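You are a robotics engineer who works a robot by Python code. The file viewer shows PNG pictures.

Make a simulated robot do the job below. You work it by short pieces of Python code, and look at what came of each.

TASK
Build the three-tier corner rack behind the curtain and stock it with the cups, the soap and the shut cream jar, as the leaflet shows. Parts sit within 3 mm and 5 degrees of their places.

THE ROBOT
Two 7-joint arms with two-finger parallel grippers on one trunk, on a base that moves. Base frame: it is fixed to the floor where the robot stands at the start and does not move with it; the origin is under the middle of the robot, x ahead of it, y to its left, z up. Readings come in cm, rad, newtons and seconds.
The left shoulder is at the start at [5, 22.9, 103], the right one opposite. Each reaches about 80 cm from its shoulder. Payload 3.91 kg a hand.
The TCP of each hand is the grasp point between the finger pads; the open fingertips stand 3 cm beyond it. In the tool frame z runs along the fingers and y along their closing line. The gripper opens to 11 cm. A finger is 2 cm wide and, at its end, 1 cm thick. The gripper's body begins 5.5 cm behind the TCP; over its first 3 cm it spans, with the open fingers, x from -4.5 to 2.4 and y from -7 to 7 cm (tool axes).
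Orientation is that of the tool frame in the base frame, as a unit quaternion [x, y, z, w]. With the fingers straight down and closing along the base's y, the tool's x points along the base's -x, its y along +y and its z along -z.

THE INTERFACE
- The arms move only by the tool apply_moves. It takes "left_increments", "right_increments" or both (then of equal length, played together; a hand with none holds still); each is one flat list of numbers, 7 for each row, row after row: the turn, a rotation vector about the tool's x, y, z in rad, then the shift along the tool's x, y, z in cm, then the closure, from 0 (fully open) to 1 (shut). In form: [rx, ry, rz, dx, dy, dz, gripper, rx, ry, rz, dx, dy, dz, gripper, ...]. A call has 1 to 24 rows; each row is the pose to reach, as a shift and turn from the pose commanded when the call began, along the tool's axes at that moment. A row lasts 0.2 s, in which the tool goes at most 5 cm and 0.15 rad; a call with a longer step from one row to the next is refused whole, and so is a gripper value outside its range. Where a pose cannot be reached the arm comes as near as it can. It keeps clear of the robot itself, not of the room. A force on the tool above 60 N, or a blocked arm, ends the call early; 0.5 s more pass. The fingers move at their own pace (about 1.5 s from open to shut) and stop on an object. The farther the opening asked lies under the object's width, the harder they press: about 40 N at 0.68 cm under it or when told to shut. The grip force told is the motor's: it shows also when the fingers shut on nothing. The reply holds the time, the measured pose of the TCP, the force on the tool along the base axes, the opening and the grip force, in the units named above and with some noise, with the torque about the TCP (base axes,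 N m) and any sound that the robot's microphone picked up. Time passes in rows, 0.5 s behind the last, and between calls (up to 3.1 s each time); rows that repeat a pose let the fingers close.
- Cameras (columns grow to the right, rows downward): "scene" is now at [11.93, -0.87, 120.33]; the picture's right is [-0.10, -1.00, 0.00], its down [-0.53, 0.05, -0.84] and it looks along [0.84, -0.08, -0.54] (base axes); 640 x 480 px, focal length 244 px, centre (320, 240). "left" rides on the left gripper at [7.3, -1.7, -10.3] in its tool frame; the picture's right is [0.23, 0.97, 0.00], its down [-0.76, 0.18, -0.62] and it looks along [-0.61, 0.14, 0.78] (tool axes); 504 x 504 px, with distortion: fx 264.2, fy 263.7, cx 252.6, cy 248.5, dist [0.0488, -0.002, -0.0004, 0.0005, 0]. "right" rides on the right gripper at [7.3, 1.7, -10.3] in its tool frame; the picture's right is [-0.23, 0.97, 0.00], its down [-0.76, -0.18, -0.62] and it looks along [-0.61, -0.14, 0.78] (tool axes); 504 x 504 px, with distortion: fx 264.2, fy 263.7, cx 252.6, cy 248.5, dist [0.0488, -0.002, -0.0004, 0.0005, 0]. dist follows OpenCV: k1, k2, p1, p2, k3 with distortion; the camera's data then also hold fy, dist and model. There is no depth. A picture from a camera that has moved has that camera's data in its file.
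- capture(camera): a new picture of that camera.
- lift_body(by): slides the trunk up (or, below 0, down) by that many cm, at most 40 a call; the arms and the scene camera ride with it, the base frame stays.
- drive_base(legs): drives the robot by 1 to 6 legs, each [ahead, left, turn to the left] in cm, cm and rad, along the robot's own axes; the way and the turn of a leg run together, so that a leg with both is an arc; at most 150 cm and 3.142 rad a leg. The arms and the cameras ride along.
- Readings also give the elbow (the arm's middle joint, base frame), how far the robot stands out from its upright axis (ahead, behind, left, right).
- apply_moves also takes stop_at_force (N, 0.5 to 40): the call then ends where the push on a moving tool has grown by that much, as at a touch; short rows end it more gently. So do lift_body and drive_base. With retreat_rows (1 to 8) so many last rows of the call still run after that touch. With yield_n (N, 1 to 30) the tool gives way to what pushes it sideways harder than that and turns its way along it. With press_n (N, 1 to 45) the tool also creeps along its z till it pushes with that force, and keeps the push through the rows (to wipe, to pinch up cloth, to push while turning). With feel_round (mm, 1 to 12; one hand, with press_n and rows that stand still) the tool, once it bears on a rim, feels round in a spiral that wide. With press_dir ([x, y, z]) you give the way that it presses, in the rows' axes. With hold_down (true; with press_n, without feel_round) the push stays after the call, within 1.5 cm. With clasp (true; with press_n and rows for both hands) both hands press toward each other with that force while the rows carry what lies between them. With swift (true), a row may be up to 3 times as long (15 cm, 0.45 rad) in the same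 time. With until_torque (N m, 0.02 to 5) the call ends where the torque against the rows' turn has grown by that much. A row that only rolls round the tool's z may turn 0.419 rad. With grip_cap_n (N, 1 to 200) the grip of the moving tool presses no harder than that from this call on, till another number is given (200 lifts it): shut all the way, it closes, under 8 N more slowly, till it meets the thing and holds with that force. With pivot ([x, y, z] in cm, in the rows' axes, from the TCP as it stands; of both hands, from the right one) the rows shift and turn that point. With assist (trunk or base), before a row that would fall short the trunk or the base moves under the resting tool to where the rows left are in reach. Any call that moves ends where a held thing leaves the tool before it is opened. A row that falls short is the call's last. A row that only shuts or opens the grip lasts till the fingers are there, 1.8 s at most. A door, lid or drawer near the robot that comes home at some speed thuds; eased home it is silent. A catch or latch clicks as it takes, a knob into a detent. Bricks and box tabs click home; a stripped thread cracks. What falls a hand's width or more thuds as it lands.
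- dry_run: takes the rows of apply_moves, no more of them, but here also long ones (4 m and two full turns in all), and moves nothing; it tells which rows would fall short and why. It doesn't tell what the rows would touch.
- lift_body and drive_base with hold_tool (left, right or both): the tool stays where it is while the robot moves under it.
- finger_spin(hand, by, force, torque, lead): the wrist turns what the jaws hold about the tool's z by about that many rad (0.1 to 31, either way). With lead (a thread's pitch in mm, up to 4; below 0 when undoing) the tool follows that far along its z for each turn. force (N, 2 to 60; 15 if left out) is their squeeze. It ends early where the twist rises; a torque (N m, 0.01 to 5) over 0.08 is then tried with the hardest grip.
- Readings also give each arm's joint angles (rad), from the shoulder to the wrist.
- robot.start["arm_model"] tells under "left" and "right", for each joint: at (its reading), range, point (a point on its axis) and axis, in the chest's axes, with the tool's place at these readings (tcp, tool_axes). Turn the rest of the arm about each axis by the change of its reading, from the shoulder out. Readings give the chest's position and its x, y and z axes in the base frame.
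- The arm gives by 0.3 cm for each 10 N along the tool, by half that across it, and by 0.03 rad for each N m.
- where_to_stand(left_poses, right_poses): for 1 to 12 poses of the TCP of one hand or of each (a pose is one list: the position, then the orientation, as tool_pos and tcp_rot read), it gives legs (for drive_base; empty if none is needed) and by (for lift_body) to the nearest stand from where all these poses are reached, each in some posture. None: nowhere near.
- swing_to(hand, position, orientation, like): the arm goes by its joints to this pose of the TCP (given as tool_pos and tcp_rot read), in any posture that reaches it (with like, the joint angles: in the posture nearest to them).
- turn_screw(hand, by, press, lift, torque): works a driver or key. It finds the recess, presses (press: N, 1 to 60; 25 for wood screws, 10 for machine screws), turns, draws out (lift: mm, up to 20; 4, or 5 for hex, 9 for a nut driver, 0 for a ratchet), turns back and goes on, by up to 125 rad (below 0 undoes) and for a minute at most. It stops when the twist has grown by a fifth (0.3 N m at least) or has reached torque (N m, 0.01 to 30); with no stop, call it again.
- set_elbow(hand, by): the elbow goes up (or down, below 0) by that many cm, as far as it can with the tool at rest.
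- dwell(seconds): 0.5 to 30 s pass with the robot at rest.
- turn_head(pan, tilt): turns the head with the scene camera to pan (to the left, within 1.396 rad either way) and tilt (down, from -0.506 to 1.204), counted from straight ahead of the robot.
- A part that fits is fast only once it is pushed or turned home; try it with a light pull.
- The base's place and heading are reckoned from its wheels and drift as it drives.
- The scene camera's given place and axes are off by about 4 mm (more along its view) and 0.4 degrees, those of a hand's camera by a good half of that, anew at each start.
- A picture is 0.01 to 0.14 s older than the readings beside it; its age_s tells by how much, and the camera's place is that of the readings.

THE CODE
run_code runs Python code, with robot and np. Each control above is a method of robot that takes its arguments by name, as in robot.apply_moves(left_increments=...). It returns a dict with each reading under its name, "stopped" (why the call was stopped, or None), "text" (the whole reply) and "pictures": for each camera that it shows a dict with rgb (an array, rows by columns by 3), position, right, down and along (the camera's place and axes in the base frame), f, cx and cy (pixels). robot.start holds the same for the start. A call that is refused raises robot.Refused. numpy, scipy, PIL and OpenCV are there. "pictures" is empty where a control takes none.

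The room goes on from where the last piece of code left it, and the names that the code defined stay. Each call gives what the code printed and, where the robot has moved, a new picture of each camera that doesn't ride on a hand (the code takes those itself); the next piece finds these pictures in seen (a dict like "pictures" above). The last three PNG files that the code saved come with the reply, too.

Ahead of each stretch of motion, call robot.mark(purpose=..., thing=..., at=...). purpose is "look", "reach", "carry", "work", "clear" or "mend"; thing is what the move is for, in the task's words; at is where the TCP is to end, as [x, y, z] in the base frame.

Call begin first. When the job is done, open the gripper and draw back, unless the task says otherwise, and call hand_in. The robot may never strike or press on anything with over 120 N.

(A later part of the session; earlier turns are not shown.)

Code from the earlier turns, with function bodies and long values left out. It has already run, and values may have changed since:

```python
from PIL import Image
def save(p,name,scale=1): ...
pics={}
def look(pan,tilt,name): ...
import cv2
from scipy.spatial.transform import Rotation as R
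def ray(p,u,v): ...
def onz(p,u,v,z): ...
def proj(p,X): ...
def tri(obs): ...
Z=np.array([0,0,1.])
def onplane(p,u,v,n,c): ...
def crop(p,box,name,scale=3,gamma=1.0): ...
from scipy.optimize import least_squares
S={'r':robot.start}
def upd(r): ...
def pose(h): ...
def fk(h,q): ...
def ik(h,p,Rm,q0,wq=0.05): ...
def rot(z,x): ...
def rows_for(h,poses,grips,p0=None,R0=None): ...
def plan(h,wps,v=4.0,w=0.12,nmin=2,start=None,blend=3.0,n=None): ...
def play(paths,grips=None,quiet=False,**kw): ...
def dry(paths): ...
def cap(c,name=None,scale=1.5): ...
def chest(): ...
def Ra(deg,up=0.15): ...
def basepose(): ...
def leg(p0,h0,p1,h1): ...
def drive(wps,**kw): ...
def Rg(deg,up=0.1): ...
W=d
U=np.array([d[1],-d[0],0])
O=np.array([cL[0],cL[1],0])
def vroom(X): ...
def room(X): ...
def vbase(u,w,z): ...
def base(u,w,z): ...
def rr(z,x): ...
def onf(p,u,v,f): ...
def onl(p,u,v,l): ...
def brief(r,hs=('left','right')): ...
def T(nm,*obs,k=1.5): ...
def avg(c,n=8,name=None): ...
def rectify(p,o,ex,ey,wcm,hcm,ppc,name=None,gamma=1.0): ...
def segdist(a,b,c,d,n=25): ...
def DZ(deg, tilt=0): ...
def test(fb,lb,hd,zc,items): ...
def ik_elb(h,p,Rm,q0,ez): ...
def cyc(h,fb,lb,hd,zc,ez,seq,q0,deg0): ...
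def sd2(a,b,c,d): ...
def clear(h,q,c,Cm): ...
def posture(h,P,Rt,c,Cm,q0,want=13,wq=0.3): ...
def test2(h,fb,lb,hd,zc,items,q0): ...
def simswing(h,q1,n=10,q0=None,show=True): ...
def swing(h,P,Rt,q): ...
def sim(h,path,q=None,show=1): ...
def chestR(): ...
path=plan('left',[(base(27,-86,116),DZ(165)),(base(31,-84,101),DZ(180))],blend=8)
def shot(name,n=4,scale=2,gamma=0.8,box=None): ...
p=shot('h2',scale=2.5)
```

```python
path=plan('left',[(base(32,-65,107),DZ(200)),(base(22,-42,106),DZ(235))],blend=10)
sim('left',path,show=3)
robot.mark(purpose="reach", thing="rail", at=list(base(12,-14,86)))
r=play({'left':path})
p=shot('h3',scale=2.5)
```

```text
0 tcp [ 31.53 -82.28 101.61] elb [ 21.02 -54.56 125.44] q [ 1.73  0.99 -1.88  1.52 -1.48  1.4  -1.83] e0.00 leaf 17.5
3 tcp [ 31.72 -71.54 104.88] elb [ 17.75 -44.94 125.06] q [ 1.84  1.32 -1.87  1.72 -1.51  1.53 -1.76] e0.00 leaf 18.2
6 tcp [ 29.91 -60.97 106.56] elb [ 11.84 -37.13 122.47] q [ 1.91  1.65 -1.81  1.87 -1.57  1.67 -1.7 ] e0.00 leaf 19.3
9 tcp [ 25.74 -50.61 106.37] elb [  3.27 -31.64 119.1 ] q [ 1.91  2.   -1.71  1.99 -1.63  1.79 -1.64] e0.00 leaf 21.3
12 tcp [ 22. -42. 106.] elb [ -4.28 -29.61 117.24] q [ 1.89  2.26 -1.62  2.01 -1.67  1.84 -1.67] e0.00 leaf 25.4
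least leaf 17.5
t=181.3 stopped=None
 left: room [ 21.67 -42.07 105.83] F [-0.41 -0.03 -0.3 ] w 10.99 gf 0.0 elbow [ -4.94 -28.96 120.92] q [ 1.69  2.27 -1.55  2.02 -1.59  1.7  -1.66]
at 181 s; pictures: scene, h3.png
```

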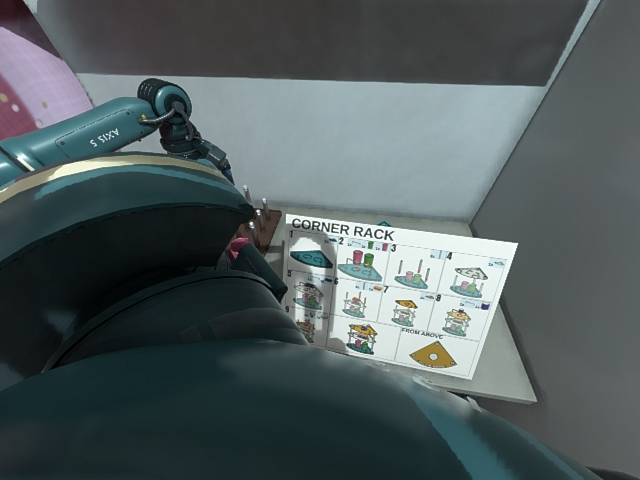

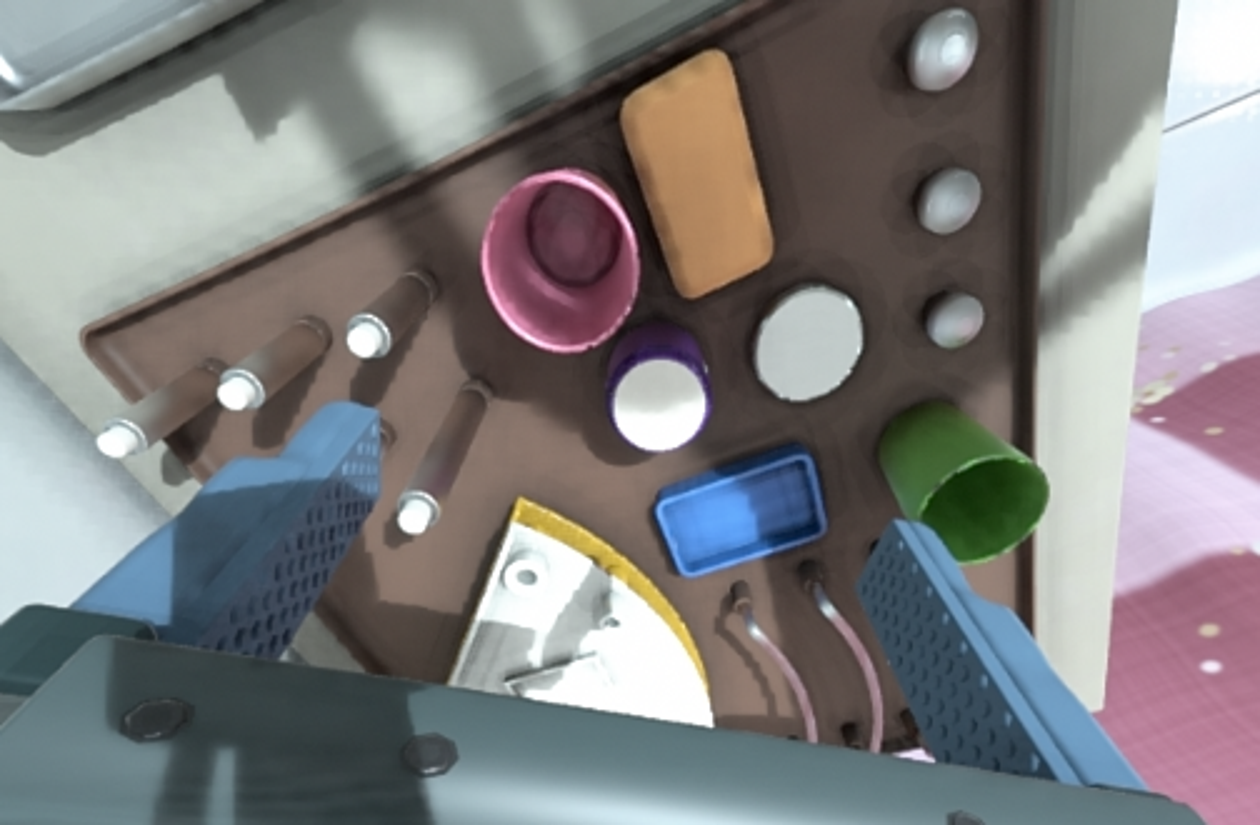

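```python
path=plan('left',[(base(15,-17,99),DZ(270))])
q=sim('left',path,show=3)
sim('left',plan('left',[(base(12,-14,85),DZ(270))],start=path[-1]),q=q,show=0)
r=play({'left':path})
p=shot('h4',scale=2.5)
```

```text
0 tcp [ 21.19 -40.28 105.34] elb [ -6.41 -28.86 120.78] q [ 1.69  2.31 -1.56  2.   -1.6   1.69 -1.68] e0.00 leaf 26.2
3 tcp [ 18.33 -29.53 102.42] elb [-11.7  -28.85 120.03] q [ 1.7   2.48 -1.62  1.8  -1.66  1.62 -1.79] e0.00 leaf 30.6
6 tcp [ 15.48 -18.79  99.49] elb [-12.79 -29.04 119.2 ] q [ 1.73  2.52 -1.66  1.46 -1.7   1.56 -1.9 ] e0.00 leaf 30.6
7 tcp [ 15. -17.  99.] elb [-12.54 -29.04 119.05] q [ 1.73  2.51 -1.67  1.39 -1.7   1.54 -1.92] e0.00 leaf 30.6
least leaf 26.2
4 tcp [ 12. -14.  85.] elb [-11.59 -30.49 112.72] q [ 1.98  2.52 -1.97  1.11 -1.81  1.29 -2.11] e0.00 leaf 30.6
least leaf 30.6
t=183.4 stopped=None
 left: room [ 14.84 -16.77  99.11] F [-0.19 -0.38 -0.8 ] w 10.99 gf 0.0 elbow [-12.23 -28.99 119.11] q [ 1.72  2.51 -1.66  1.38 -1.68  1.55 -1.93]
at 183 s; pictures: scene, h4.png
```

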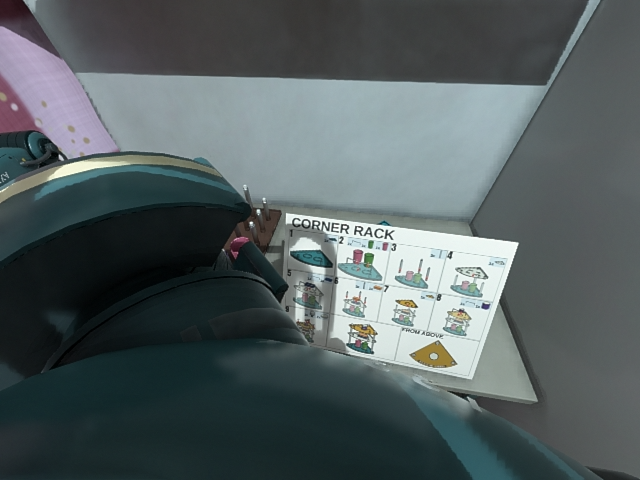

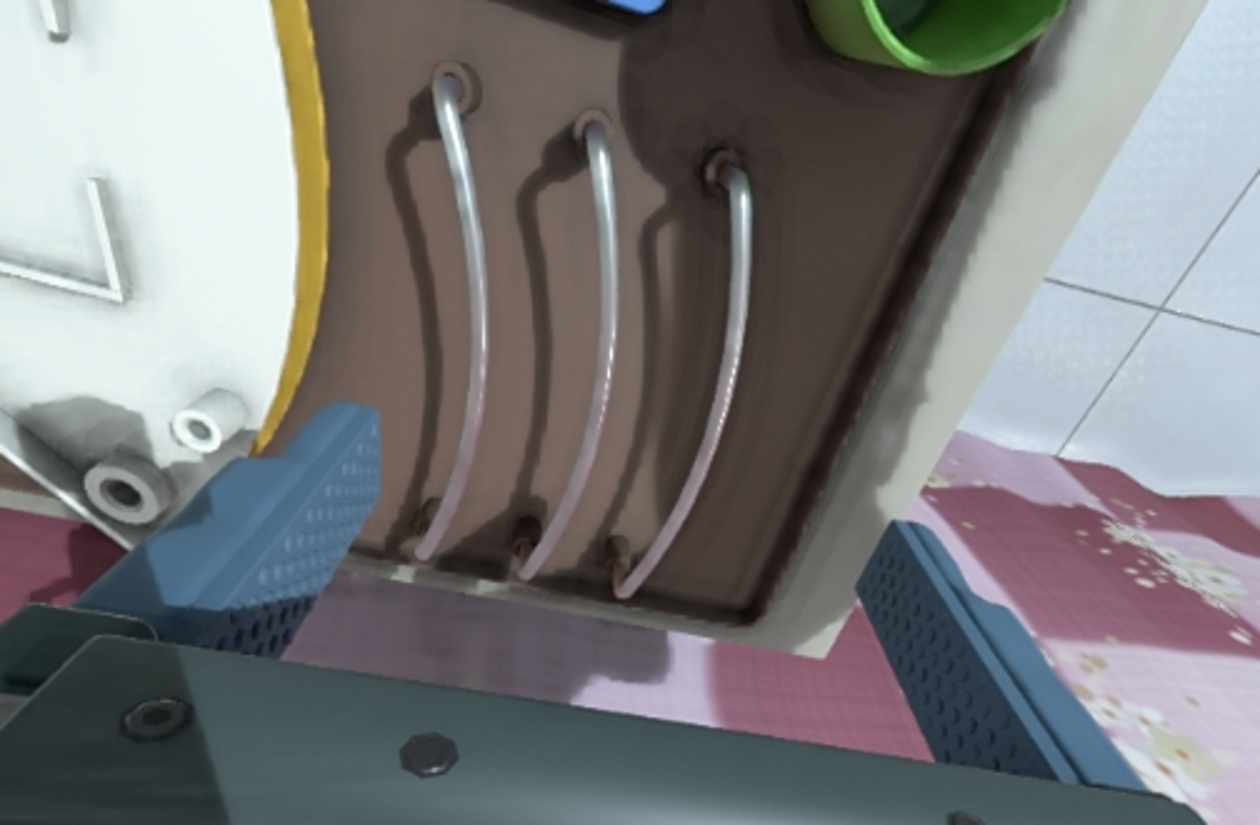

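```python
np.set_printoptions(precision=3,suppress=True,linewidth=170)
for n in ['h2','h3','h4']:
    p=pics[n];P,Rt=p['tcp']
    print(n,Rt.inv().apply(p['position']-P),Rt.inv().apply(p['right']),Rt.inv().apply(p['down']),Rt.inv().apply(p['along']))
print(robot.capture(camera='left')['pictures']['left']['position'],pics['h4']['position'])
c=np.array(S['r']['chest position']);Cm=chestR();a_,b_,_=fk('left',S['r']['left_joint angles'])
print(room(Cm@a_+c),room(pose('left')[0]),R.from_matrix(pose('left')[1].as_matrix().T@Cm@b_).as_rotvec())
np.set_printoptions(precision=2,suppress=True,linewidth=170)
def top(p,f0,f1,l0,l1,z,ppc=30,name=None,gamma=0.8,grid=True,marks=()):
    """top view: wall up, left at the left"""
    im=rectify(p,base(f1,l1,z),-W,-U,l1-l0,f1-f0,ppc,None,gamma).copy()
    if grid:
        for l in range(int(np.ceil(l0)),int(l1)+1):
            x=int(round((l1-l)*ppc));cv2.line(im,(x,0),(x,12 if l%5 else 24),(255,255,0),1)
            if l%5==0 or l1-l0<12: cv2.putText(im,str(l),(x+2,36),0,0.45,(255,255,0),1)
        for f in range(int(np.ceil(f0)),int(f1)+1):
            y=int(round((f1-f)*ppc));cv2.line(im,(0,y),(12 if f%5 else 24,y),(255,255,0),1)
            if f%5==0 or f1-f0<12: cv2.putText(im,str(f),(26,y+4),0,0.45,(255,255,0),1)
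    for m in marks:
        x,y=(l1-m[1])*ppc,(f1-m[0])*ppc
        for rad in m[2:]: cv2.circle(im,(int(x*16),int(y*16)),int(rad*ppc*16),(255,0,0),1,cv2.LINE_AA,4)
    if name: Image.fromarray(im).save(name)
    return im
h1,h2,h3,h4=[pics[n] for n in ('h1','h2','h3','h4')]
for nm,a_,b_ in [('apex',(657,433),(545,541)),('R',(524,401),(262,189)),('L',(731,295),(876,363)),('railR',(540,360),(371,100)),('railL',(686,287),(829,245))]:
    X,e=tri([(h1,a_[0]/2,a_[1]/2),(h2,b_[0]/2.5,b_[1]/2.5)]);print(nm,room(X),e)
for nm,a_,b_ in [('rail3 holder',(741,603),(453,90)),('rail2 holder',(809,577),(593,131))]:
    X,e=tri([(h3,a_[0]/2.5,a_[1]/2.5),(h4,b_[0]/2.5,b_[1]/2.5)]);print(nm,room(X),e)
crop(h3,(270,200,400,310),'c1.png',8,0.6);crop(h4,(150,0,330,260),'c2.png',4.5,0.6)
```

```text
h2 [  7.392  -1.629 -10.324] [0.229 0.973 0.   ] [-0.761  0.179 -0.624] [-0.607  0.143  0.782]
h3 [  7.282  -1.667 -10.355] [ 0.228  0.974 -0.   ] [-0.761  0.178 -0.624] [-0.607  0.142  0.782]
h4 [  7.268  -1.775 -10.289] [ 0.228  0.974 -0.   ] [-0.761  0.178 -0.623] [-0.607  0.143  0.782]
[ 67.58 -10.81 109.44] [ 67.58 -10.81 109.44]
[ 14.924 -16.68   99.203] [ 14.838 -16.766  99.11 ] [ 0.001  0.002 -0.001]
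apex [ 42.46 -85.8   82.69] [0.06, 0.06]
R [ 30.09 -97.51  83.24] [0.02, 0.02]
L [ 30.65 -73.58  82.59] [0.03, 0.03]
railR [ 26.67 -93.67  83.15] [0.15, 0.15]
railL [ 27.05 -77.46  83.46] [0.1, 0.1]
rail3 holder [ 21.83 -22.64  82.19] [0.07, 0.07]
rail2 holder [ 17.36 -22.65  81.65] [0.09, 0.09]
at 183 s; pictures: c1.png, c2.png
```

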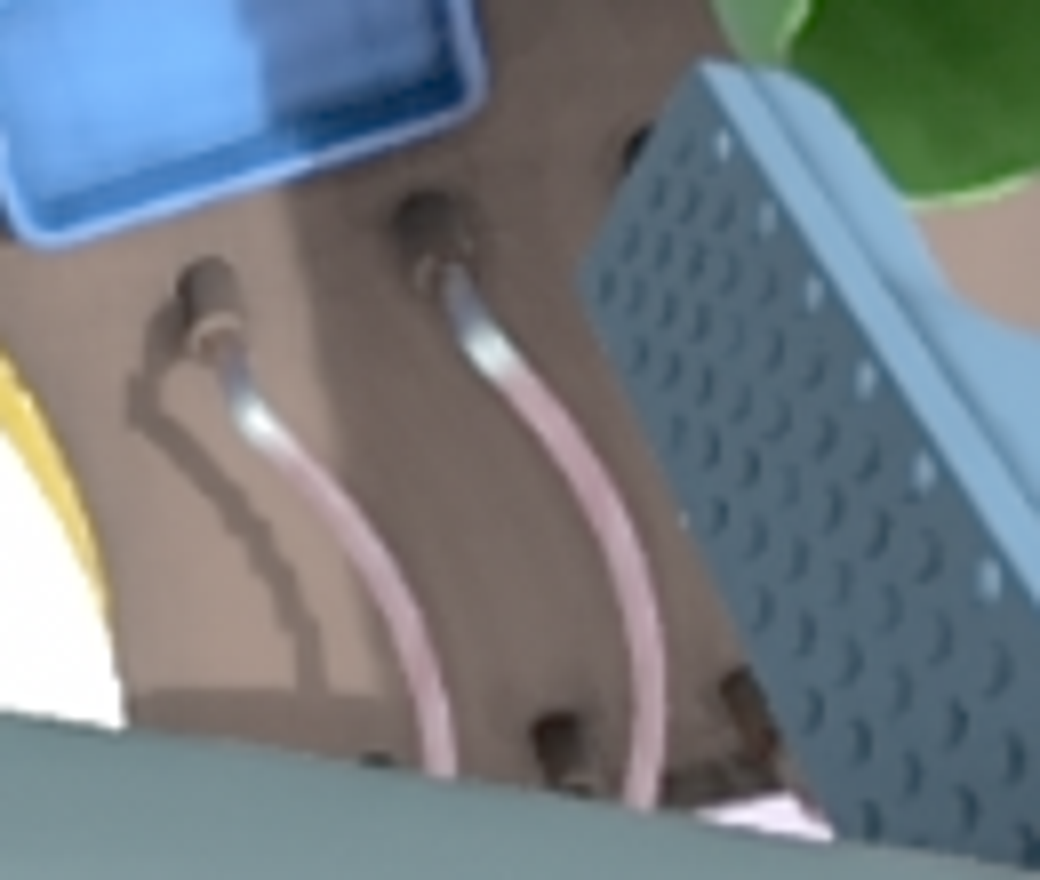

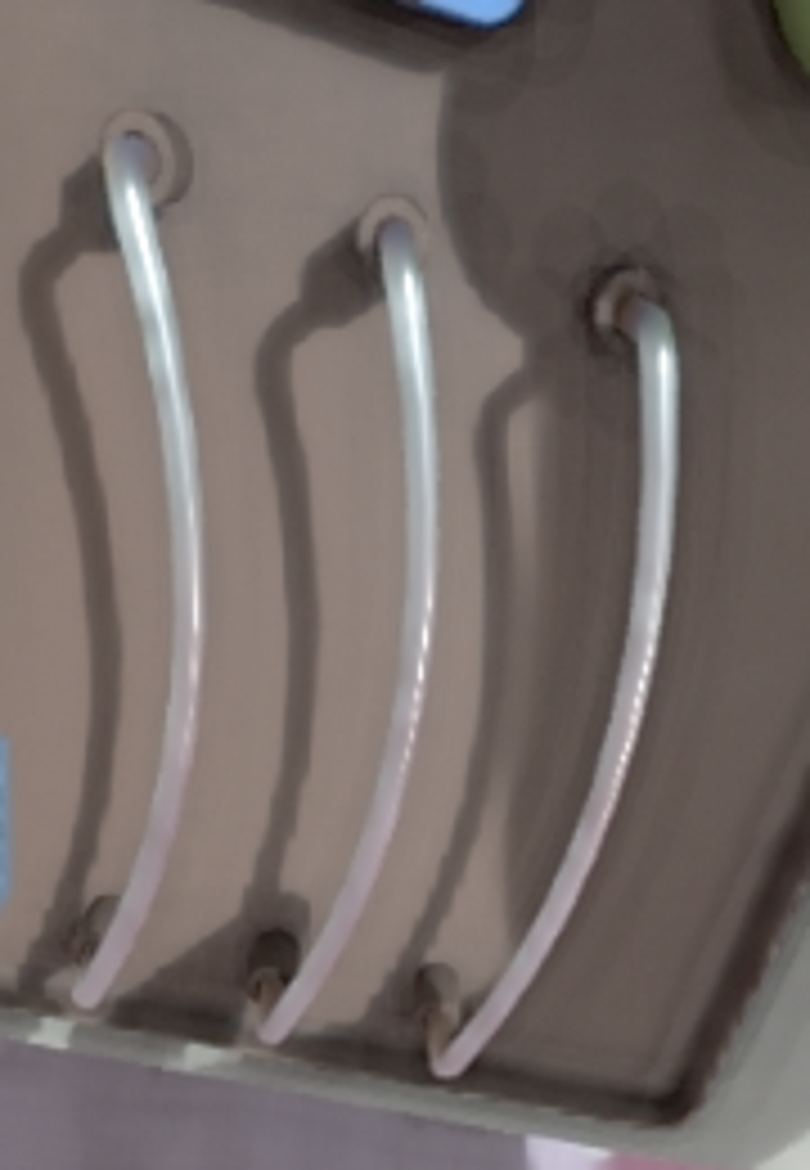

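```python
def zoom(p,box,name,scale=8,gamma=0.7,pts=()):
    a=np.asarray(p['rgb']).astype(float);a=(255*(a/255)**gamma).astype(np.uint8)
    im=np.array(Image.fromarray(a).crop(box).resize((int((box[2]-box[0])*scale),int((box[3]-box[1])*scale)),Image.BICUBIC))
    for u in range(box[0],box[2]):
        if u%10==0: x=int((u-box[0])*scale);cv2.line(im,(x,0),(x,10),(255,255,0),1);cv2.putText(im,str(u),(x+2,22),0,0.4,(255,255,0),1)
    for v in range(box[1],box[3]):
        if v%10==0: y=int((v-box[1])*scale);cv2.line(im,(0,y),(10,y),(255,255,0),1);cv2.putText(im,str(v),(12,y+4),0,0.4,(255,255,0),1)
    for u,v in pts:
        cv2.circle(im,(int((u-box[0])*scale*16),int((v-box[1])*scale*16)),20,(255,0,0),-1,cv2.LINE_AA,4)
    if name: Image.fromarray(im).save(name)
    return im
MNT=np.array([7.31,-1.69,-10.32])
def toolR(p):
    Cw=np.c_[p['right'],p['down'],p['along']];u_,_,vt=np.linalg.svd(Cw@CT.T);return R.from_matrix(u_@vt)
CT=np.mean([pics[n]['tcp'][1].as_matrix().T@np.c_[pics[n]['right'],pics[n]['down'],pics[n]['along']] for n in ('h2','h3','h4')],0)
u_,_,vt=np.linalg.svd(CT);CT=u_@vt
def toolP(p): return p['position']-toolR(p).apply(MNT)
def tproj(p,X): return proj(p,toolP(p)+toolR(p).apply(np.atleast_2d(X)))
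pts=tproj(h2,[[x,y,3] for x in (1,-1) for y in (5.5,6.5,-5.5,-6.5)])
print(pts)
a_=zoom(h2,(110,150,170,215),None,10,0.7,pts);b_=zoom(h2,(335,198,395,263),None,10,0.7,pts)
Image.fromarray(np.hstack([a_,b_])).save('c1.png')
ims=[zoom(h2,(u-20,v-15,u+20,v+15),None,12,0.6) for u,v in [(62,288),(171,302),(388,333),(468,345)]]
Image.fromarray(np.vstack([np.hstack(ims[:2]),np.hstack(ims[2:])])).save('c2.png')
```

```text
[[349.52 209.86]
 [365.69 213.22]
 [152.16 167.06]
 [131.52 162.39]
 [334.76 237.29]
 [349.79 240.21]
 [152.44 201.05]
 [133.58 197.22]]
at 183 s; pictures: c1.png, c2.png
```

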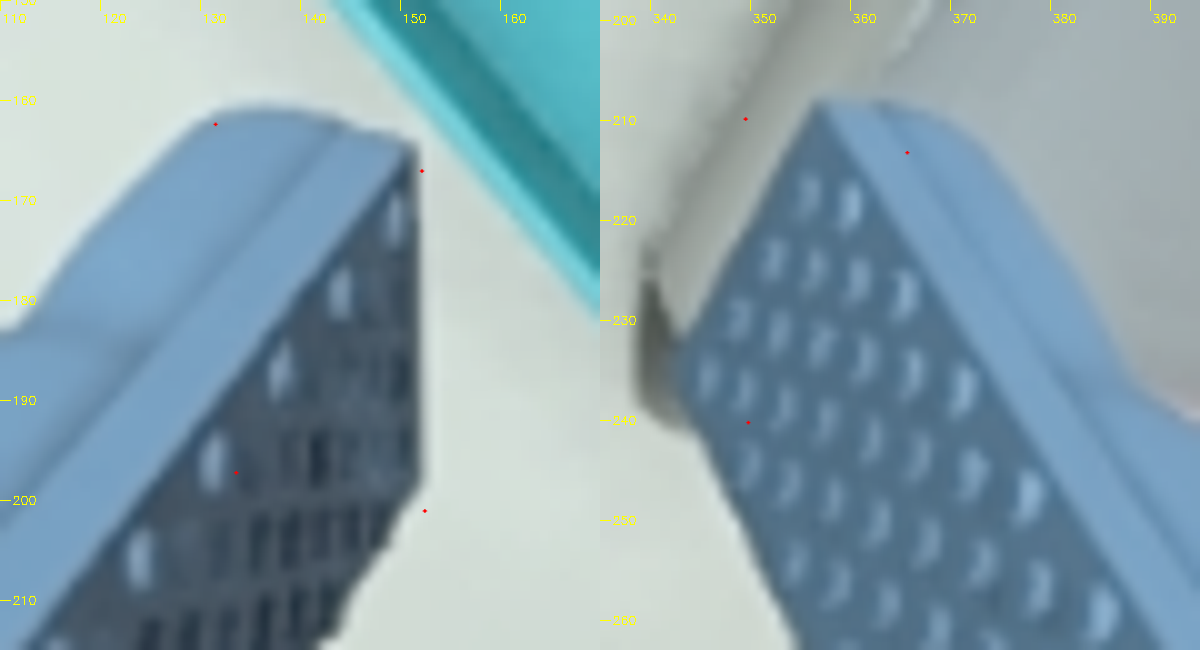

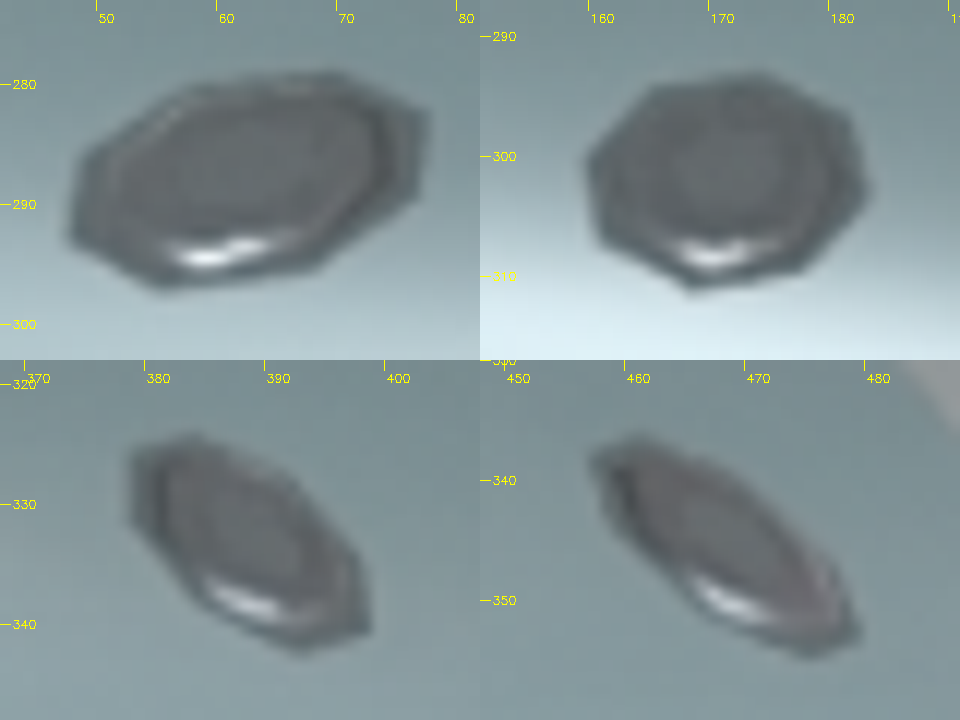

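```python
from scipy.ndimage import map_coordinates,gaussian_filter1d
CAL=np.zeros(6)
def cal(p,x=None):
    x=CAL if x is None else x
    q=dict(p);Rt=toolR(p);d=Rt*R.from_rotvec(x[3:])*Rt.inv()
    q['position']=p['position']+Rt.apply(x[:3])
    for k in ('right','down','along'): q[k]=d.apply(p[k])
    return q
def sample(p,X):
    uv=proj(p,X.reshape(-1,3))-0.5;im=np.asarray(p['rgb'],float)
    v=np.stack([map_coordinates(im[...,k],[uv[:,1],uv[:,0]],order=3,mode='nearest') for k in range(3)],-1)
    return v.reshape(X.shape[:-1]+(3,))
def fitc(p,c,r,band=0.25,ang=(0,360),fixr=False,sign=0,it=3,n=72):
    """fit a level circle at height c[2] (room coordinates) to the strongest radial edge; p calibrated"""
    c=np.array(c,float);a=np.radians(np.linspace(ang[0],ang[1],n,endpoint=False));dirs=np.c_[np.cos(a),np.sin(a)]
    for k in range(it):
        b=band if k==0 else band*0.7
        rs=r+np.linspace(-b,b,41);XY=c[:2]+dirs[:,None]*rs[None,:,None]
        X=O+XY[...,:1]*U+XY[...,1:]*W+c[2]*Z
        v=sample(p,X);g=gaussian_filter1d(v,1.0,axis=1,order=1,mode='nearest')
        m=np.linalg.norm(g,axis=2) if sign==0 else np.maximum(0,sign*g.sum(2))
        i=m[:,2:-2].argmax(1)+2;w=m[np.arange(n),i];w=w*((i>2)&(i<38));w=np.minimum(w,np.percentile(w,70))/(np.percentile(w,70)+1e-9)
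        E=XY[np.arange(n),i]
        f=lambda x:w*(np.linalg.norm(E-x[:2],axis=1)-(r if fixr else x[2]))
        s=least_squares(f,np.r_[c[:2],r],loss='cauchy',f_scale=0.03);c[:2]=s.x[:2]
        if not fixr: r=s.x[2]
    return c,r,float(np.median(np.abs(s.fun)))
def at(p,u,v,z,k=1): return room(onz(p,u/k,v/k,z))
def pix(p,c): return proj(p,base(*c))[0]
for nm,uv,z,ro,ri in [('apex',(545,541),82.8,1.2,0.55),('R',(262,189),82.8,1.2,0.55),('L',(876,363),82.8,1.2,0.55),('railR',(371,100),83.3,0.8,0.35),('railL',(829,245),83.3,0.8,0.35)]:
    c=at(h2,*uv,z,2.5);print(nm,c,fitc(h2,c,ro),fitc(h2,c,ri,0.2))
ims=[]
for c in [(42.5,-85.8,82.8),(30.1,-97.5,82.8),(30.6,-73.6,82.8),(26.7,-93.7,83.3),(27,-77.5,83.3)]:
    ims.append(np.vstack([top(p,c[0]-2,c[0]+2,c[1]-2,c[1]+2,c[2],65,grid=False) for p in (h1,h2)]))
Image.fromarray(np.hstack(ims)).save('c1.png')
top(h2,21,48,-102,-68,82.8,35,'c2.png');
```

```text
apex [ 42.37 -85.85  82.8 ] (array([ 42.52, -85.84,  82.8 ]), np.float64(1.207406669988585), 0.008117596048228034) (array([ 42.41, -85.86,  82.8 ]), np.float64(0.5775337057643889), 0.011827943320026983)
R [ 30.2  -97.71  82.8 ] (array([ 30.28, -97.73,  82.8 ]), np.float64(1.200959607076986), 0.005772668856090346) (array([ 30.24, -97.66,  82.8 ]), np.float64(0.5486114723713181), 0.006330837476229284)
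L [ 30.62 -73.64  82.8 ] (array([ 30.65, -73.61,  82.8 ]), np.float64(1.1968242565481422), 0.0063942757537324025) (array([ 30.61, -73.68,  82.8 ]), np.float64(0.5264834488532354), 0.0069907671491218504)
railR [ 26.7  -93.78  83.3 ] (array([ 26.77, -93.84,  83.3 ]), np.float64(0.7477062368117058), 0.009324833150101621) (array([ 26.77, -93.81,  83.3 ]), np.float64(0.3425283502396684), 0.0037850195903044196)
railL [ 27.03 -77.5   83.3 ] (array([ 27.01, -77.48,  83.3 ]), np.float64(0.6287184031422023), 0.0069713339507223495) (array([ 27.12, -77.4 ,  83.3 ]), np.float64(0.42252248329730496), 0.007469125653404764)
at 183 s; pictures: c1.png, c2.png
```

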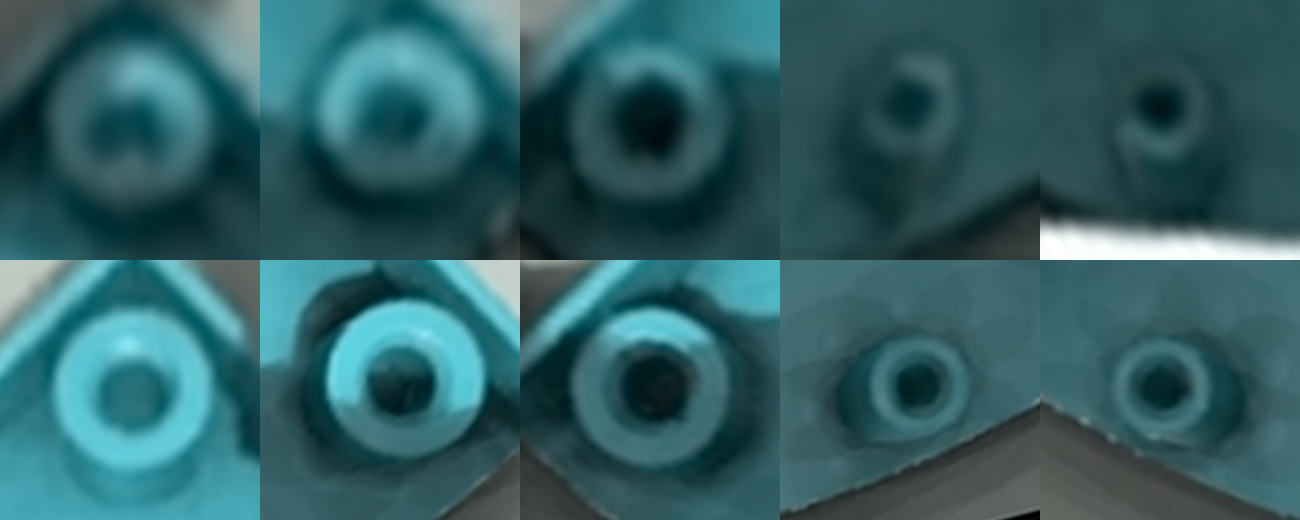

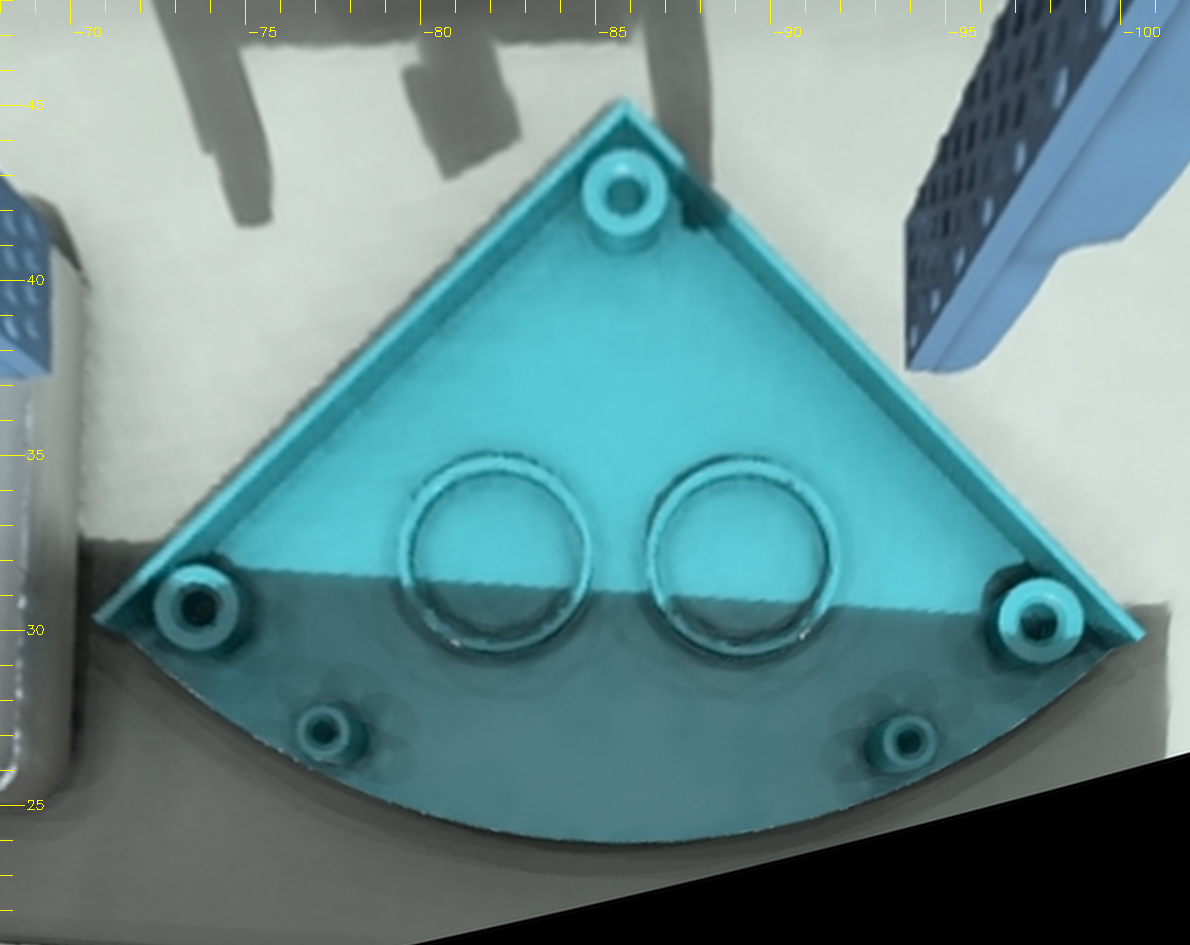

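```python
OBS={}
def addc(key,pn,c,r,band=0.25,show=True,**kw):
    p=cal(pics[pn]);c2,r2,e=fitc(p,c,r,band,**kw);OBS.setdefault(key,{})[pn]=pix(p,c2)
    if show: print(key,pn,c2,'r %.2f e %.3f'%(r2,e))
    return c2
for pn in ('h1','h2'):
    addc('apex',pn,(42.5,-85.83,82.8),1.2);addc('R',pn,(30.28,-97.7,82.8),1.2);addc('L',pn,(30.65,-73.6,82.8),1.2)
    addc('railR',pn,(26.77,-93.8,83.3),0.75,0.15);addc('railL',pn,(27.05,-77.45,83.3),0.75,0.15)
zoom(pics['b2l'],(215,175,315,295),'c1.png',8,0.6)
ims=[]
for c in [(21.9,-22.6,81.9),(17.4,-22.65,81.9),(12.9,-22.7,81.9)]:
    ims.append(np.vstack([top(p,c[0]-2,c[0]+2,c[1]-2,c[1]+2,c[2],90,gamma=0.55) for p in (h3,h4)]))
Image.fromarray(np.hstack(ims)).save('c2.png')
Image.fromarray(np.hstack([top(p,7,27,-26,-4,84.8,32,gamma=0.7) for p in (h3,h4)])).save('c3.png')
```

```text
apex h1 [ 42.58 -85.78  82.8 ] r 1.20 e 0.020
R h1 [ 30.39 -97.64  82.8 ] r 1.20 e 0.017
L h1 [ 30.71 -73.55  82.8 ] r 1.18 e 0.020
railR h1 [ 26.83 -93.73  83.3 ] r 0.61 e 0.022
railL h1 [ 26.91 -77.5   83.3 ] r 0.79 e 0.011
apex h2 [ 42.52 -85.84  82.8 ] r 1.21 e 0.008
R h2 [ 30.28 -97.73  82.8 ] r 1.20 e 0.006
L h2 [ 30.65 -73.61  82.8 ] r 1.20 e 0.006
railR h2 [ 26.77 -93.84  83.3 ] r 0.75 e 0.008
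railL h2 [ 27.04 -77.36  83.3 ] r 0.74 e 0.008
at 183 s; pictures: c1.png, c2.png, c3.png
```

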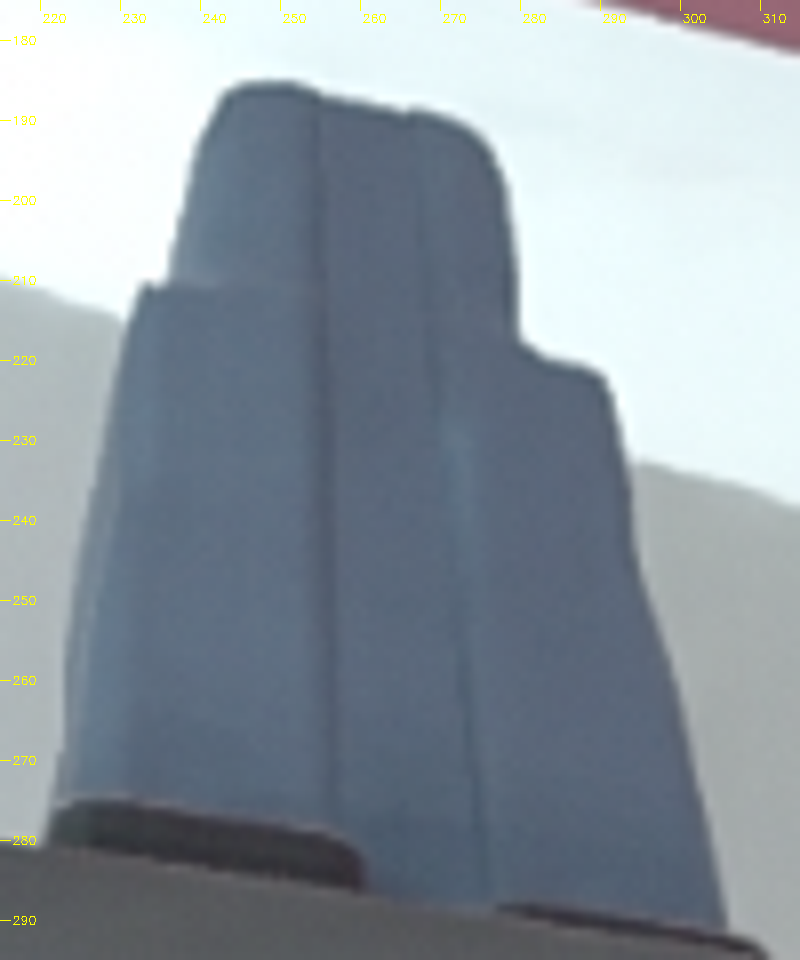

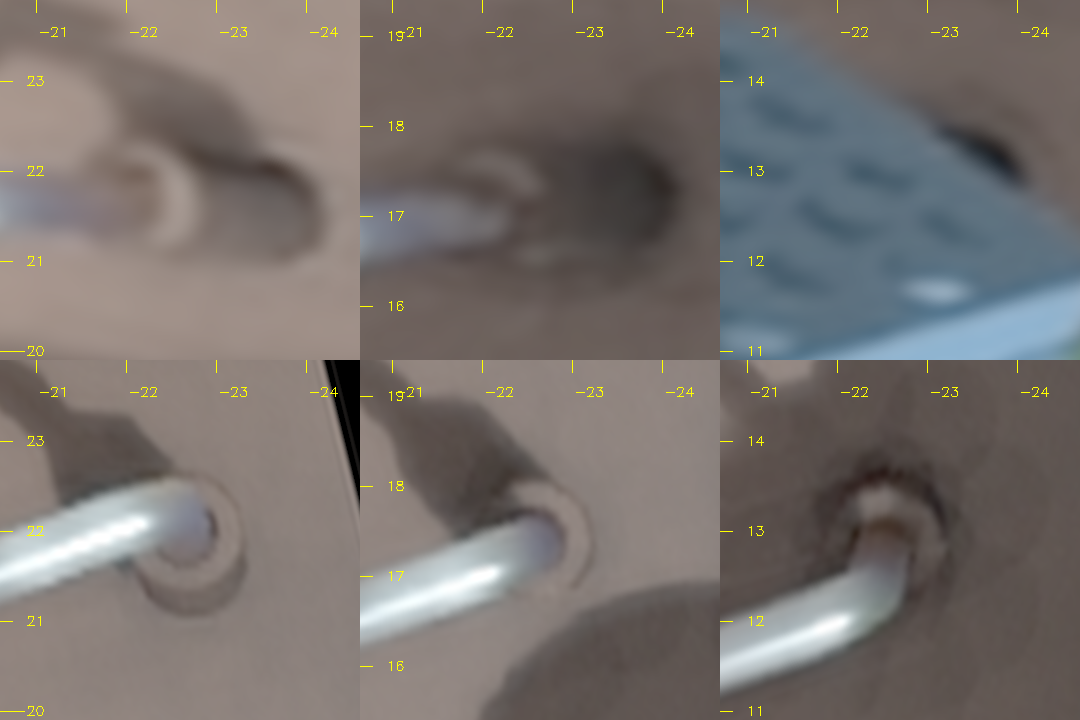

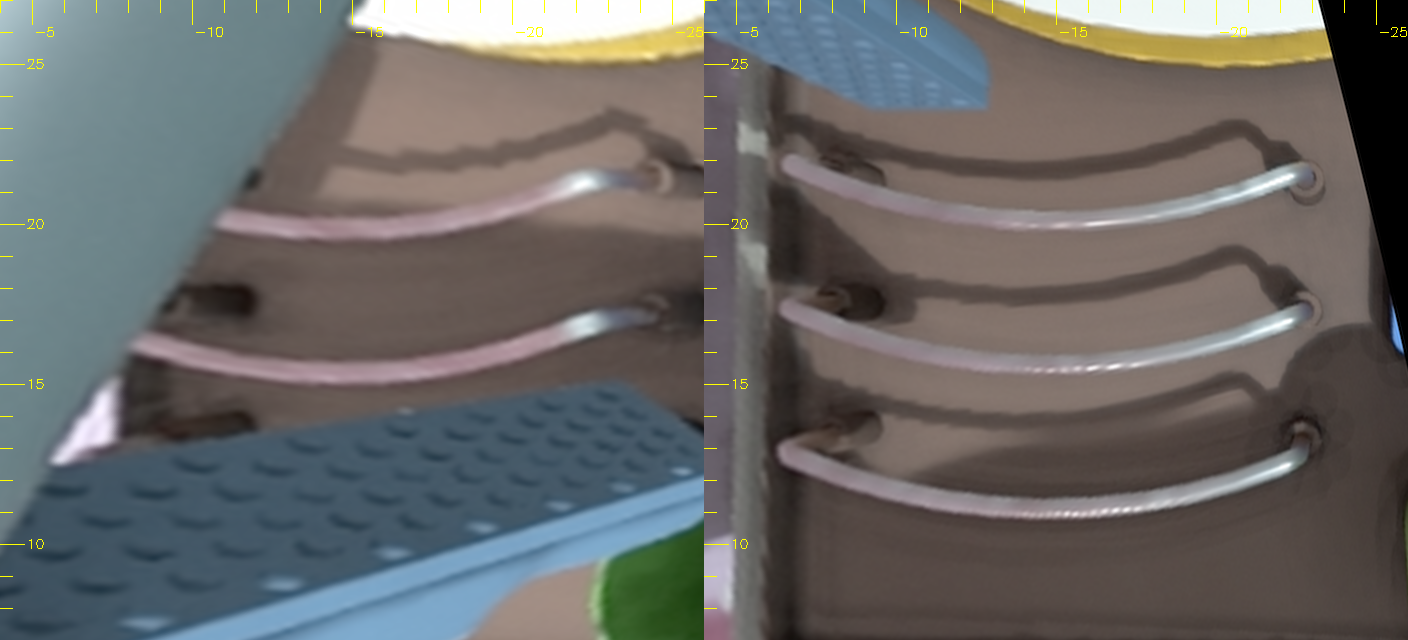

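```python
del OBS['railR'],OBS['railL']
OBS['hold3']={'h3':pix(h3,(21.72,-22.15,81.9)),'h4':pix(h4,(21.95,-22.68,81.9))}
OBS['hold2']={'h3':pix(h3,(17.12,-22.12,81.9)),'h4':pix(h4,(17.4,-22.62,81.9))}
WOB={'hold3':0.5,'hold2':0.5}
G0=dict(position=MNT,right=CT[:,0],down=CT[:,1],along=CT[:,2],f=h2['f'],fy=h2['fy'],cx=h2['cx'],cy=h2['cy'],dist=h2['dist'])
def gcam(x=None):
    x=CAL if x is None else x
    q=dict(G0);d=R.from_rotvec(x[3:]);q['position']=MNT+x[:3]
    for k in ('right','down','along'): q[k]=d.apply(G0[k])
    return q
PAD=np.array([[151.3,164.2],[152.0,198.2],[356.6,208.0],[342.3,235.3]])
SCR=np.array([[62.6,288.1],[171.6,302.2],[388.7,333.5],[468.3,345.6]])
SEAM=np.array([[260.7,188.0],[266.1,280.0]])
def bundle(verbose=True):
    global CAL
    keys=[k for k in OBS if len(OBS[k])>1]
    X0=[tri([(cal(pics[n]),*uv) for n,uv in OBS[k].items()])[0] for k in keys]
    names=sorted({n for k in keys for n in OBS[k]})
    g0=np.array([1,5.6,2.9, 2.4,-6.3,2.9,5.0, 2.9,-2.5])
    def res(x):
        c=gcam(x[:6]);g=x[6:15];out=[x[:3]/0.15*0.3,x[3:6]/0.003*0.3,[(g[0]-1)/0.05*0.3,(g[2]-3)/0.3*0.3,(g[3]-2.4)/0.1*0.3]]
        out.append((proj(c,[[g[0],-g[1],g[2]],[-g[0],-g[1],g[2]],[g[0],g[1],g[2]],[-g[0],g[1],g[2]]])-PAD).ravel()*0.6)
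        out.append((proj(c,[[g[3],y,g[4]] for y in (-g[6],-g[5],g[5],g[6])])-SCR).ravel()*0.6)
        out.append((proj(c,[[g[0],0,g[7]],[g[0],0,g[8]]])-SEAM).ravel()*0.6)
        cams={n:cal(pics[n],x[:6]) for n in names}
        for i,k in enumerate(keys):
            for n,uv in OBS[k].items(): out.append((proj(cams[n],x[15+3*i:18+3*i])[0]-uv)*WOB.get(k,1))
        return np.concatenate([np.ravel(o) for o in out])
    s=least_squares(res,np.r_[CAL,g0,np.ravel(X0)],loss='soft_l1',f_scale=0.4,x_scale='jac')
    CAL=s.x[:6].copy();cov=np.linalg.pinv(s.jac.T@s.jac)*0.3**2
    print('CAL t',CAL[:3],'r mrad',CAL[3:]*1000,'sd',np.sqrt(np.diag(cov))[:3],np.sqrt(np.diag(cov))[3:6]*1000);print('grip',s.x[6:15],'res',s.fun[9:29])
    j=29;PT={}
    for i,k in enumerate(keys):
        n=2*len(OBS[k]);PT[k]=room(s.x[15+3*i:18+3*i])
        if verbose: print(k,PT[k],s.fun[j:j+n])
        j+=n
    return PT
PT=bundle()
```

```text
CAL t [-0.16 -0.21 -0.01] r mrad [-3.86  0.61  4.19] sd [0.1  0.03 0.14] [1.21 1.89 1.7 ]
grip [ 0.99  5.73  3.05  2.37 -6.55  2.59  4.72  3.02 -3.99] res [ 0.14  0.01  0.02  0.03  0.4  -0.04 -0.07 -0.03  0.06 -0.13 -0.04 -0.03 -0.05  0.01  0.04  0.2  -0.25  0.01 -0.19  0.01]
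apex [ 42.12 -86.02  83.64] [-0.04  0.    0.02  0.01]
R [ 30.32 -97.77  83.  ] [ 0.06 -0.14 -0.05  0.03]
L [ 30.83 -73.77  82.93] [-0.05 -0.02  0.01  0.02]
hold3 [ 21.93 -22.59  82.58] [-0.01  0.01  0.01 -0.  ]
hold2 [ 17.48 -22.52  82.57] [-0.22  0.08  0.12  0.01]
at 183 s; pictures: none, as the robot has not moved
```

```python
TRI=[('apex','R','L')];SAMEZ=[('hold3','hold2')]
def bundle(verbose=True):
    global CAL
    keys=[k for k in OBS if len(OBS[k])>1]
    X0=[tri([(cal(pics[n]),*uv) for n,uv in OBS[k].items()])[0] for k in keys]
    names=sorted({n for k in keys for n in OBS[k]})
    g0=np.array([1,5.7,3, 2.4,-6.5,2.6,4.7, 3,-4])
    def res(x):
        c=gcam(x[:6]);g=x[6:15];out=[x[:3]/0.15*0.3,x[3:6]/0.003*0.3,[(g[0]-1)/0.05*0.3,(g[2]-3)/0.1*0.3,(g[3]-2.4)/0.1*0.3]]
        out.append((proj(c,[[g[0],-g[1],g[2]],[-g[0],-g[1],g[2]],[g[0],g[1],g[2]],[-g[0],g[1],g[2]]])-PAD).ravel()*0.6)
        out.append((proj(c,[[g[3],y,g[4]] for y in (-g[6],-g[5],g[5],g[6])])-SCR).ravel()*0.6)
        out.append((proj(c,[[g[0],0,g[7]],[g[0],0,g[8]]])-SEAM).ravel()*0.6)
        cams={n:cal(pics[n],x[:6]) for n in names};Xs={k:x[15+3*i:18+3*i] for i,k in enumerate(keys)}
        for k in keys:
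            for n,uv in OBS[k].items(): out.append((proj(cams[n],Xs[k])[0]-uv)*WOB.get(k,1))
        for a,b,c_ in TRI:
            A,B,C=Xs[a],Xs[b],Xs[c_];out.append(np.array([A[2]-B[2],A[2]-C[2],np.linalg.norm(A-B)-np.linalg.norm(A-C),(B-A)@(C-A)/17])*30)
        for gp in SAMEZ: out.append(np.array([Xs[k][2]-Xs[gp[0]][2] for k in gp[1:]])*20)
        return np.concatenate([np.ravel(o) for o in out])
    s=least_squares(res,np.r_[CAL,g0,np.ravel(X0)],loss='soft_l1',f_scale=0.4,x_scale='jac')
    CAL=s.x[:6].copy();cov=np.linalg.pinv(s.jac.T@s.jac)*0.3**2
    print('CAL t',CAL[:3],'r mrad',CAL[3:]*1000,'sd',np.sqrt(np.diag(cov))[:3],np.sqrt(np.diag(cov))[3:6]*1000);print('grip',s.x[6:15],'max res %.2f'%np.abs(s.fun[9:29]).max())
    j=29;PT={}
    for i,k in enumerate(keys):
        n=2*len(OBS[k]);PT[k]=room(s.x[15+3*i:18+3*i])
        if verbose: print(k,PT[k],s.fun[j:j+n])
        j+=n
    if verbose: print(s.fun[j:])
    return PT
PT=bundle()
def rodpts(p,f0,z,ls,cl=-14.5,Rr=18.5,half=0.7):
    """middle of the rod across f, at several l, on the plane z"""
    out=[]
    for l in ls:
        fc=f0+Rr-np.sqrt(Rr**2-(l-cl)**2);fs=fc+np.linspace(-half,half,71)
        v=np.mean([sample(p,O+fs[:,None]*U+(l+d)*W+z*Z) for d in (-0.05,0,0.05)],0).sum(1)
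        bg=(v[:6].mean()+v[-6:].mean())/2;lvl=bg+0.3*(np.percentile(v,80)-bg)
        i=np.where(v>lvl)[0];out.append(((fs[i[0]]+fs[i[-1]])/2,l,fs[i[-1]]-fs[i[0]]))
    return np.array(out)
def arcfit(P):
    s=least_squares(lambda x:np.linalg.norm(P[:,:2]-x[:2],axis=1)-x[2],[P[:,0].min()+18.5,P[:,1].mean(),18.5],loss='soft_l1',f_scale=0.02);return s.x,np.abs(s.fun).mean()
for z in (84.5,85.0,85.5):
  for f0 in (11.0,15.5,20.0):
    P=rodpts(cal(h4),f0,z,np.arange(-21,-8.4,0.5));print(z,f0,'h4',arcfit(P),'dia %.2f'%np.median(P[:,2]))
    if f0>12:
        P=rodpts(cal(h3),f0,z,np.arange(-20.5,-11.4,0.5));print(z,f0,'h3',arcfit(P))
zoom(h4,(155,190,270,250),'c1.png',10,0.5);
```

```text
CAL t [-0.18 -0.21 -0.03] r mrad [-3.74  0.88  4.18] sd [0.08 0.02 0.12] [1.09 1.64 1.6 ]
grip [ 0.99  5.72  3.01  2.36 -6.57  2.59  4.71  2.99 -4.02] max res 0.40
apex [ 42.59 -86.03  82.96] [-0.02 -0.09 -0.04  0.08]
R [ 30.34 -97.79  82.96] [ 0.02 -0.14 -0.02  0.02]
L [ 30.83 -73.77  82.96] [-0.03  0.03  0.02 -0.02]
hold3 [ 21.93 -22.58  82.58] [-0.01 -0.    0.    0.  ]
hold2 [ 17.48 -22.51  82.58] [-0.2   0.09  0.11  0.  ]
[-0.   -0.    0.   -0.01 -0.  ]
84.5 11.0 h4 (array([ 31.36, -14.56,  20.17]), np.float64(0.008110536571816596)) dia 0.68
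84.5 15.5 h4 (array([ 36.08, -14.57,  20.33]), np.float64(0.017509909317855916)) dia 0.60
84.5 15.5 h3 (array([ 34.88, -14.32,  19.28]), np.float64(0.009033862179078025))
84.5 20.0 h4 (array([ 40.45, -14.7 ,  20.14]), np.float64(0.013033617633297877)) dia 0.60
84.5 20.0 h3 (array([ 39.8 , -14.07,  19.62]), np.float64(0.02010562184848484))
85.0 11.0 h4 (array([ 31.1 , -14.73,  19.8 ]), np.float64(0.00723076561028845)) dia 0.64
85.0 15.5 h4 (array([ 35.52, -14.77,  19.75]), np.float64(0.01879339586157773)) dia 0.60
85.0 15.5 h3 (array([ 35.03, -14.81,  19.37]), np.float64(0.009854243326446192))
85.0 20.0 h4 (array([ 40.14, -14.88,  19.9 ]), np.float64(0.011798307747233876)) dia 0.60
85.0 20.0 h3 (array([ 38.56, -14.45,  18.38]), np.float64(0.024464334088220522))
85.5 11.0 h4 (array([ 31.36, -14.84,  19.96]), np.float64(0.005930508923424846)) dia 0.55
85.5 15.5 h4 (array([ 34.76, -14.97,  18.97]), np.float64(0.007877525979551363)) dia 0.56
85.5 15.5 h3 (array([ 34.72, -15.35,  19.01]), np.float64(0.009837439268240825))
85.5 20.0 h4 (array([ 39.56, -15.06,  19.39]), np.float64(0.011905688540797663)) dia 0.60
85.5 20.0 h3 (array([ 36.59, -14.91,  16.43]), np.float64(0.030649818589945112))
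at 183 s; pictures: c1.png
```

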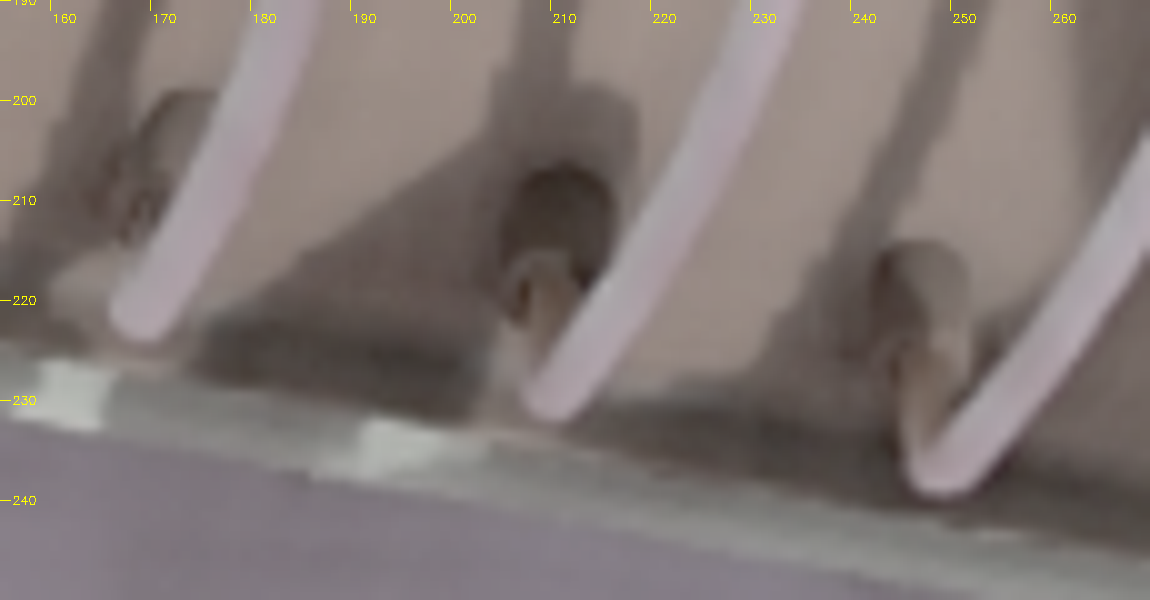

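```python
c4=cal(h4)
print('far2',at(c4,210.2,219.0,82.58),'far1',at(c4,247.6,226.5,82.58))
for z in (84.3,84.7): print(z,'corners',at(c4,248.8,236.5,z),at(c4,210.2,229.2,z),at(c4,169.2,221.2,z))
print('near',[room(onz(c4,*pix(h4,c),82.58)) for c in [(12.92,-22.52,81.9),(17.4,-22.62,81.9),(21.95,-22.68,81.9)]])
Image.fromarray(np.hstack([top(c4,11,24,-9,-4,82.58,65,gamma=0.55),top(c4,11,24,-25,-20,82.58,65,gamma=0.55),top(c4,11,24,-9,-4,84.6,65,gamma=0.55),top(c4,11,24,-25,-20,84.6,65,gamma=0.55)])).save('c1.png')
```

```text
far2 [17.81 -6.48 82.58] far1 [13.26 -6.39 82.58]
84.3 corners [13.06 -6.16 84.3 ] [17.58 -6.23 84.3 ] [22.14 -6.33 84.3 ]
84.7 corners [13.12 -6.44 84.7 ] [17.57 -6.51 84.7 ] [22.06 -6.6  84.7 ]
near [array([ 13.12, -22.39,  82.58]), array([ 17.5 , -22.51,  82.58]), array([ 21.93, -22.58,  82.58])]
at 183 s; pictures: c1.png
```

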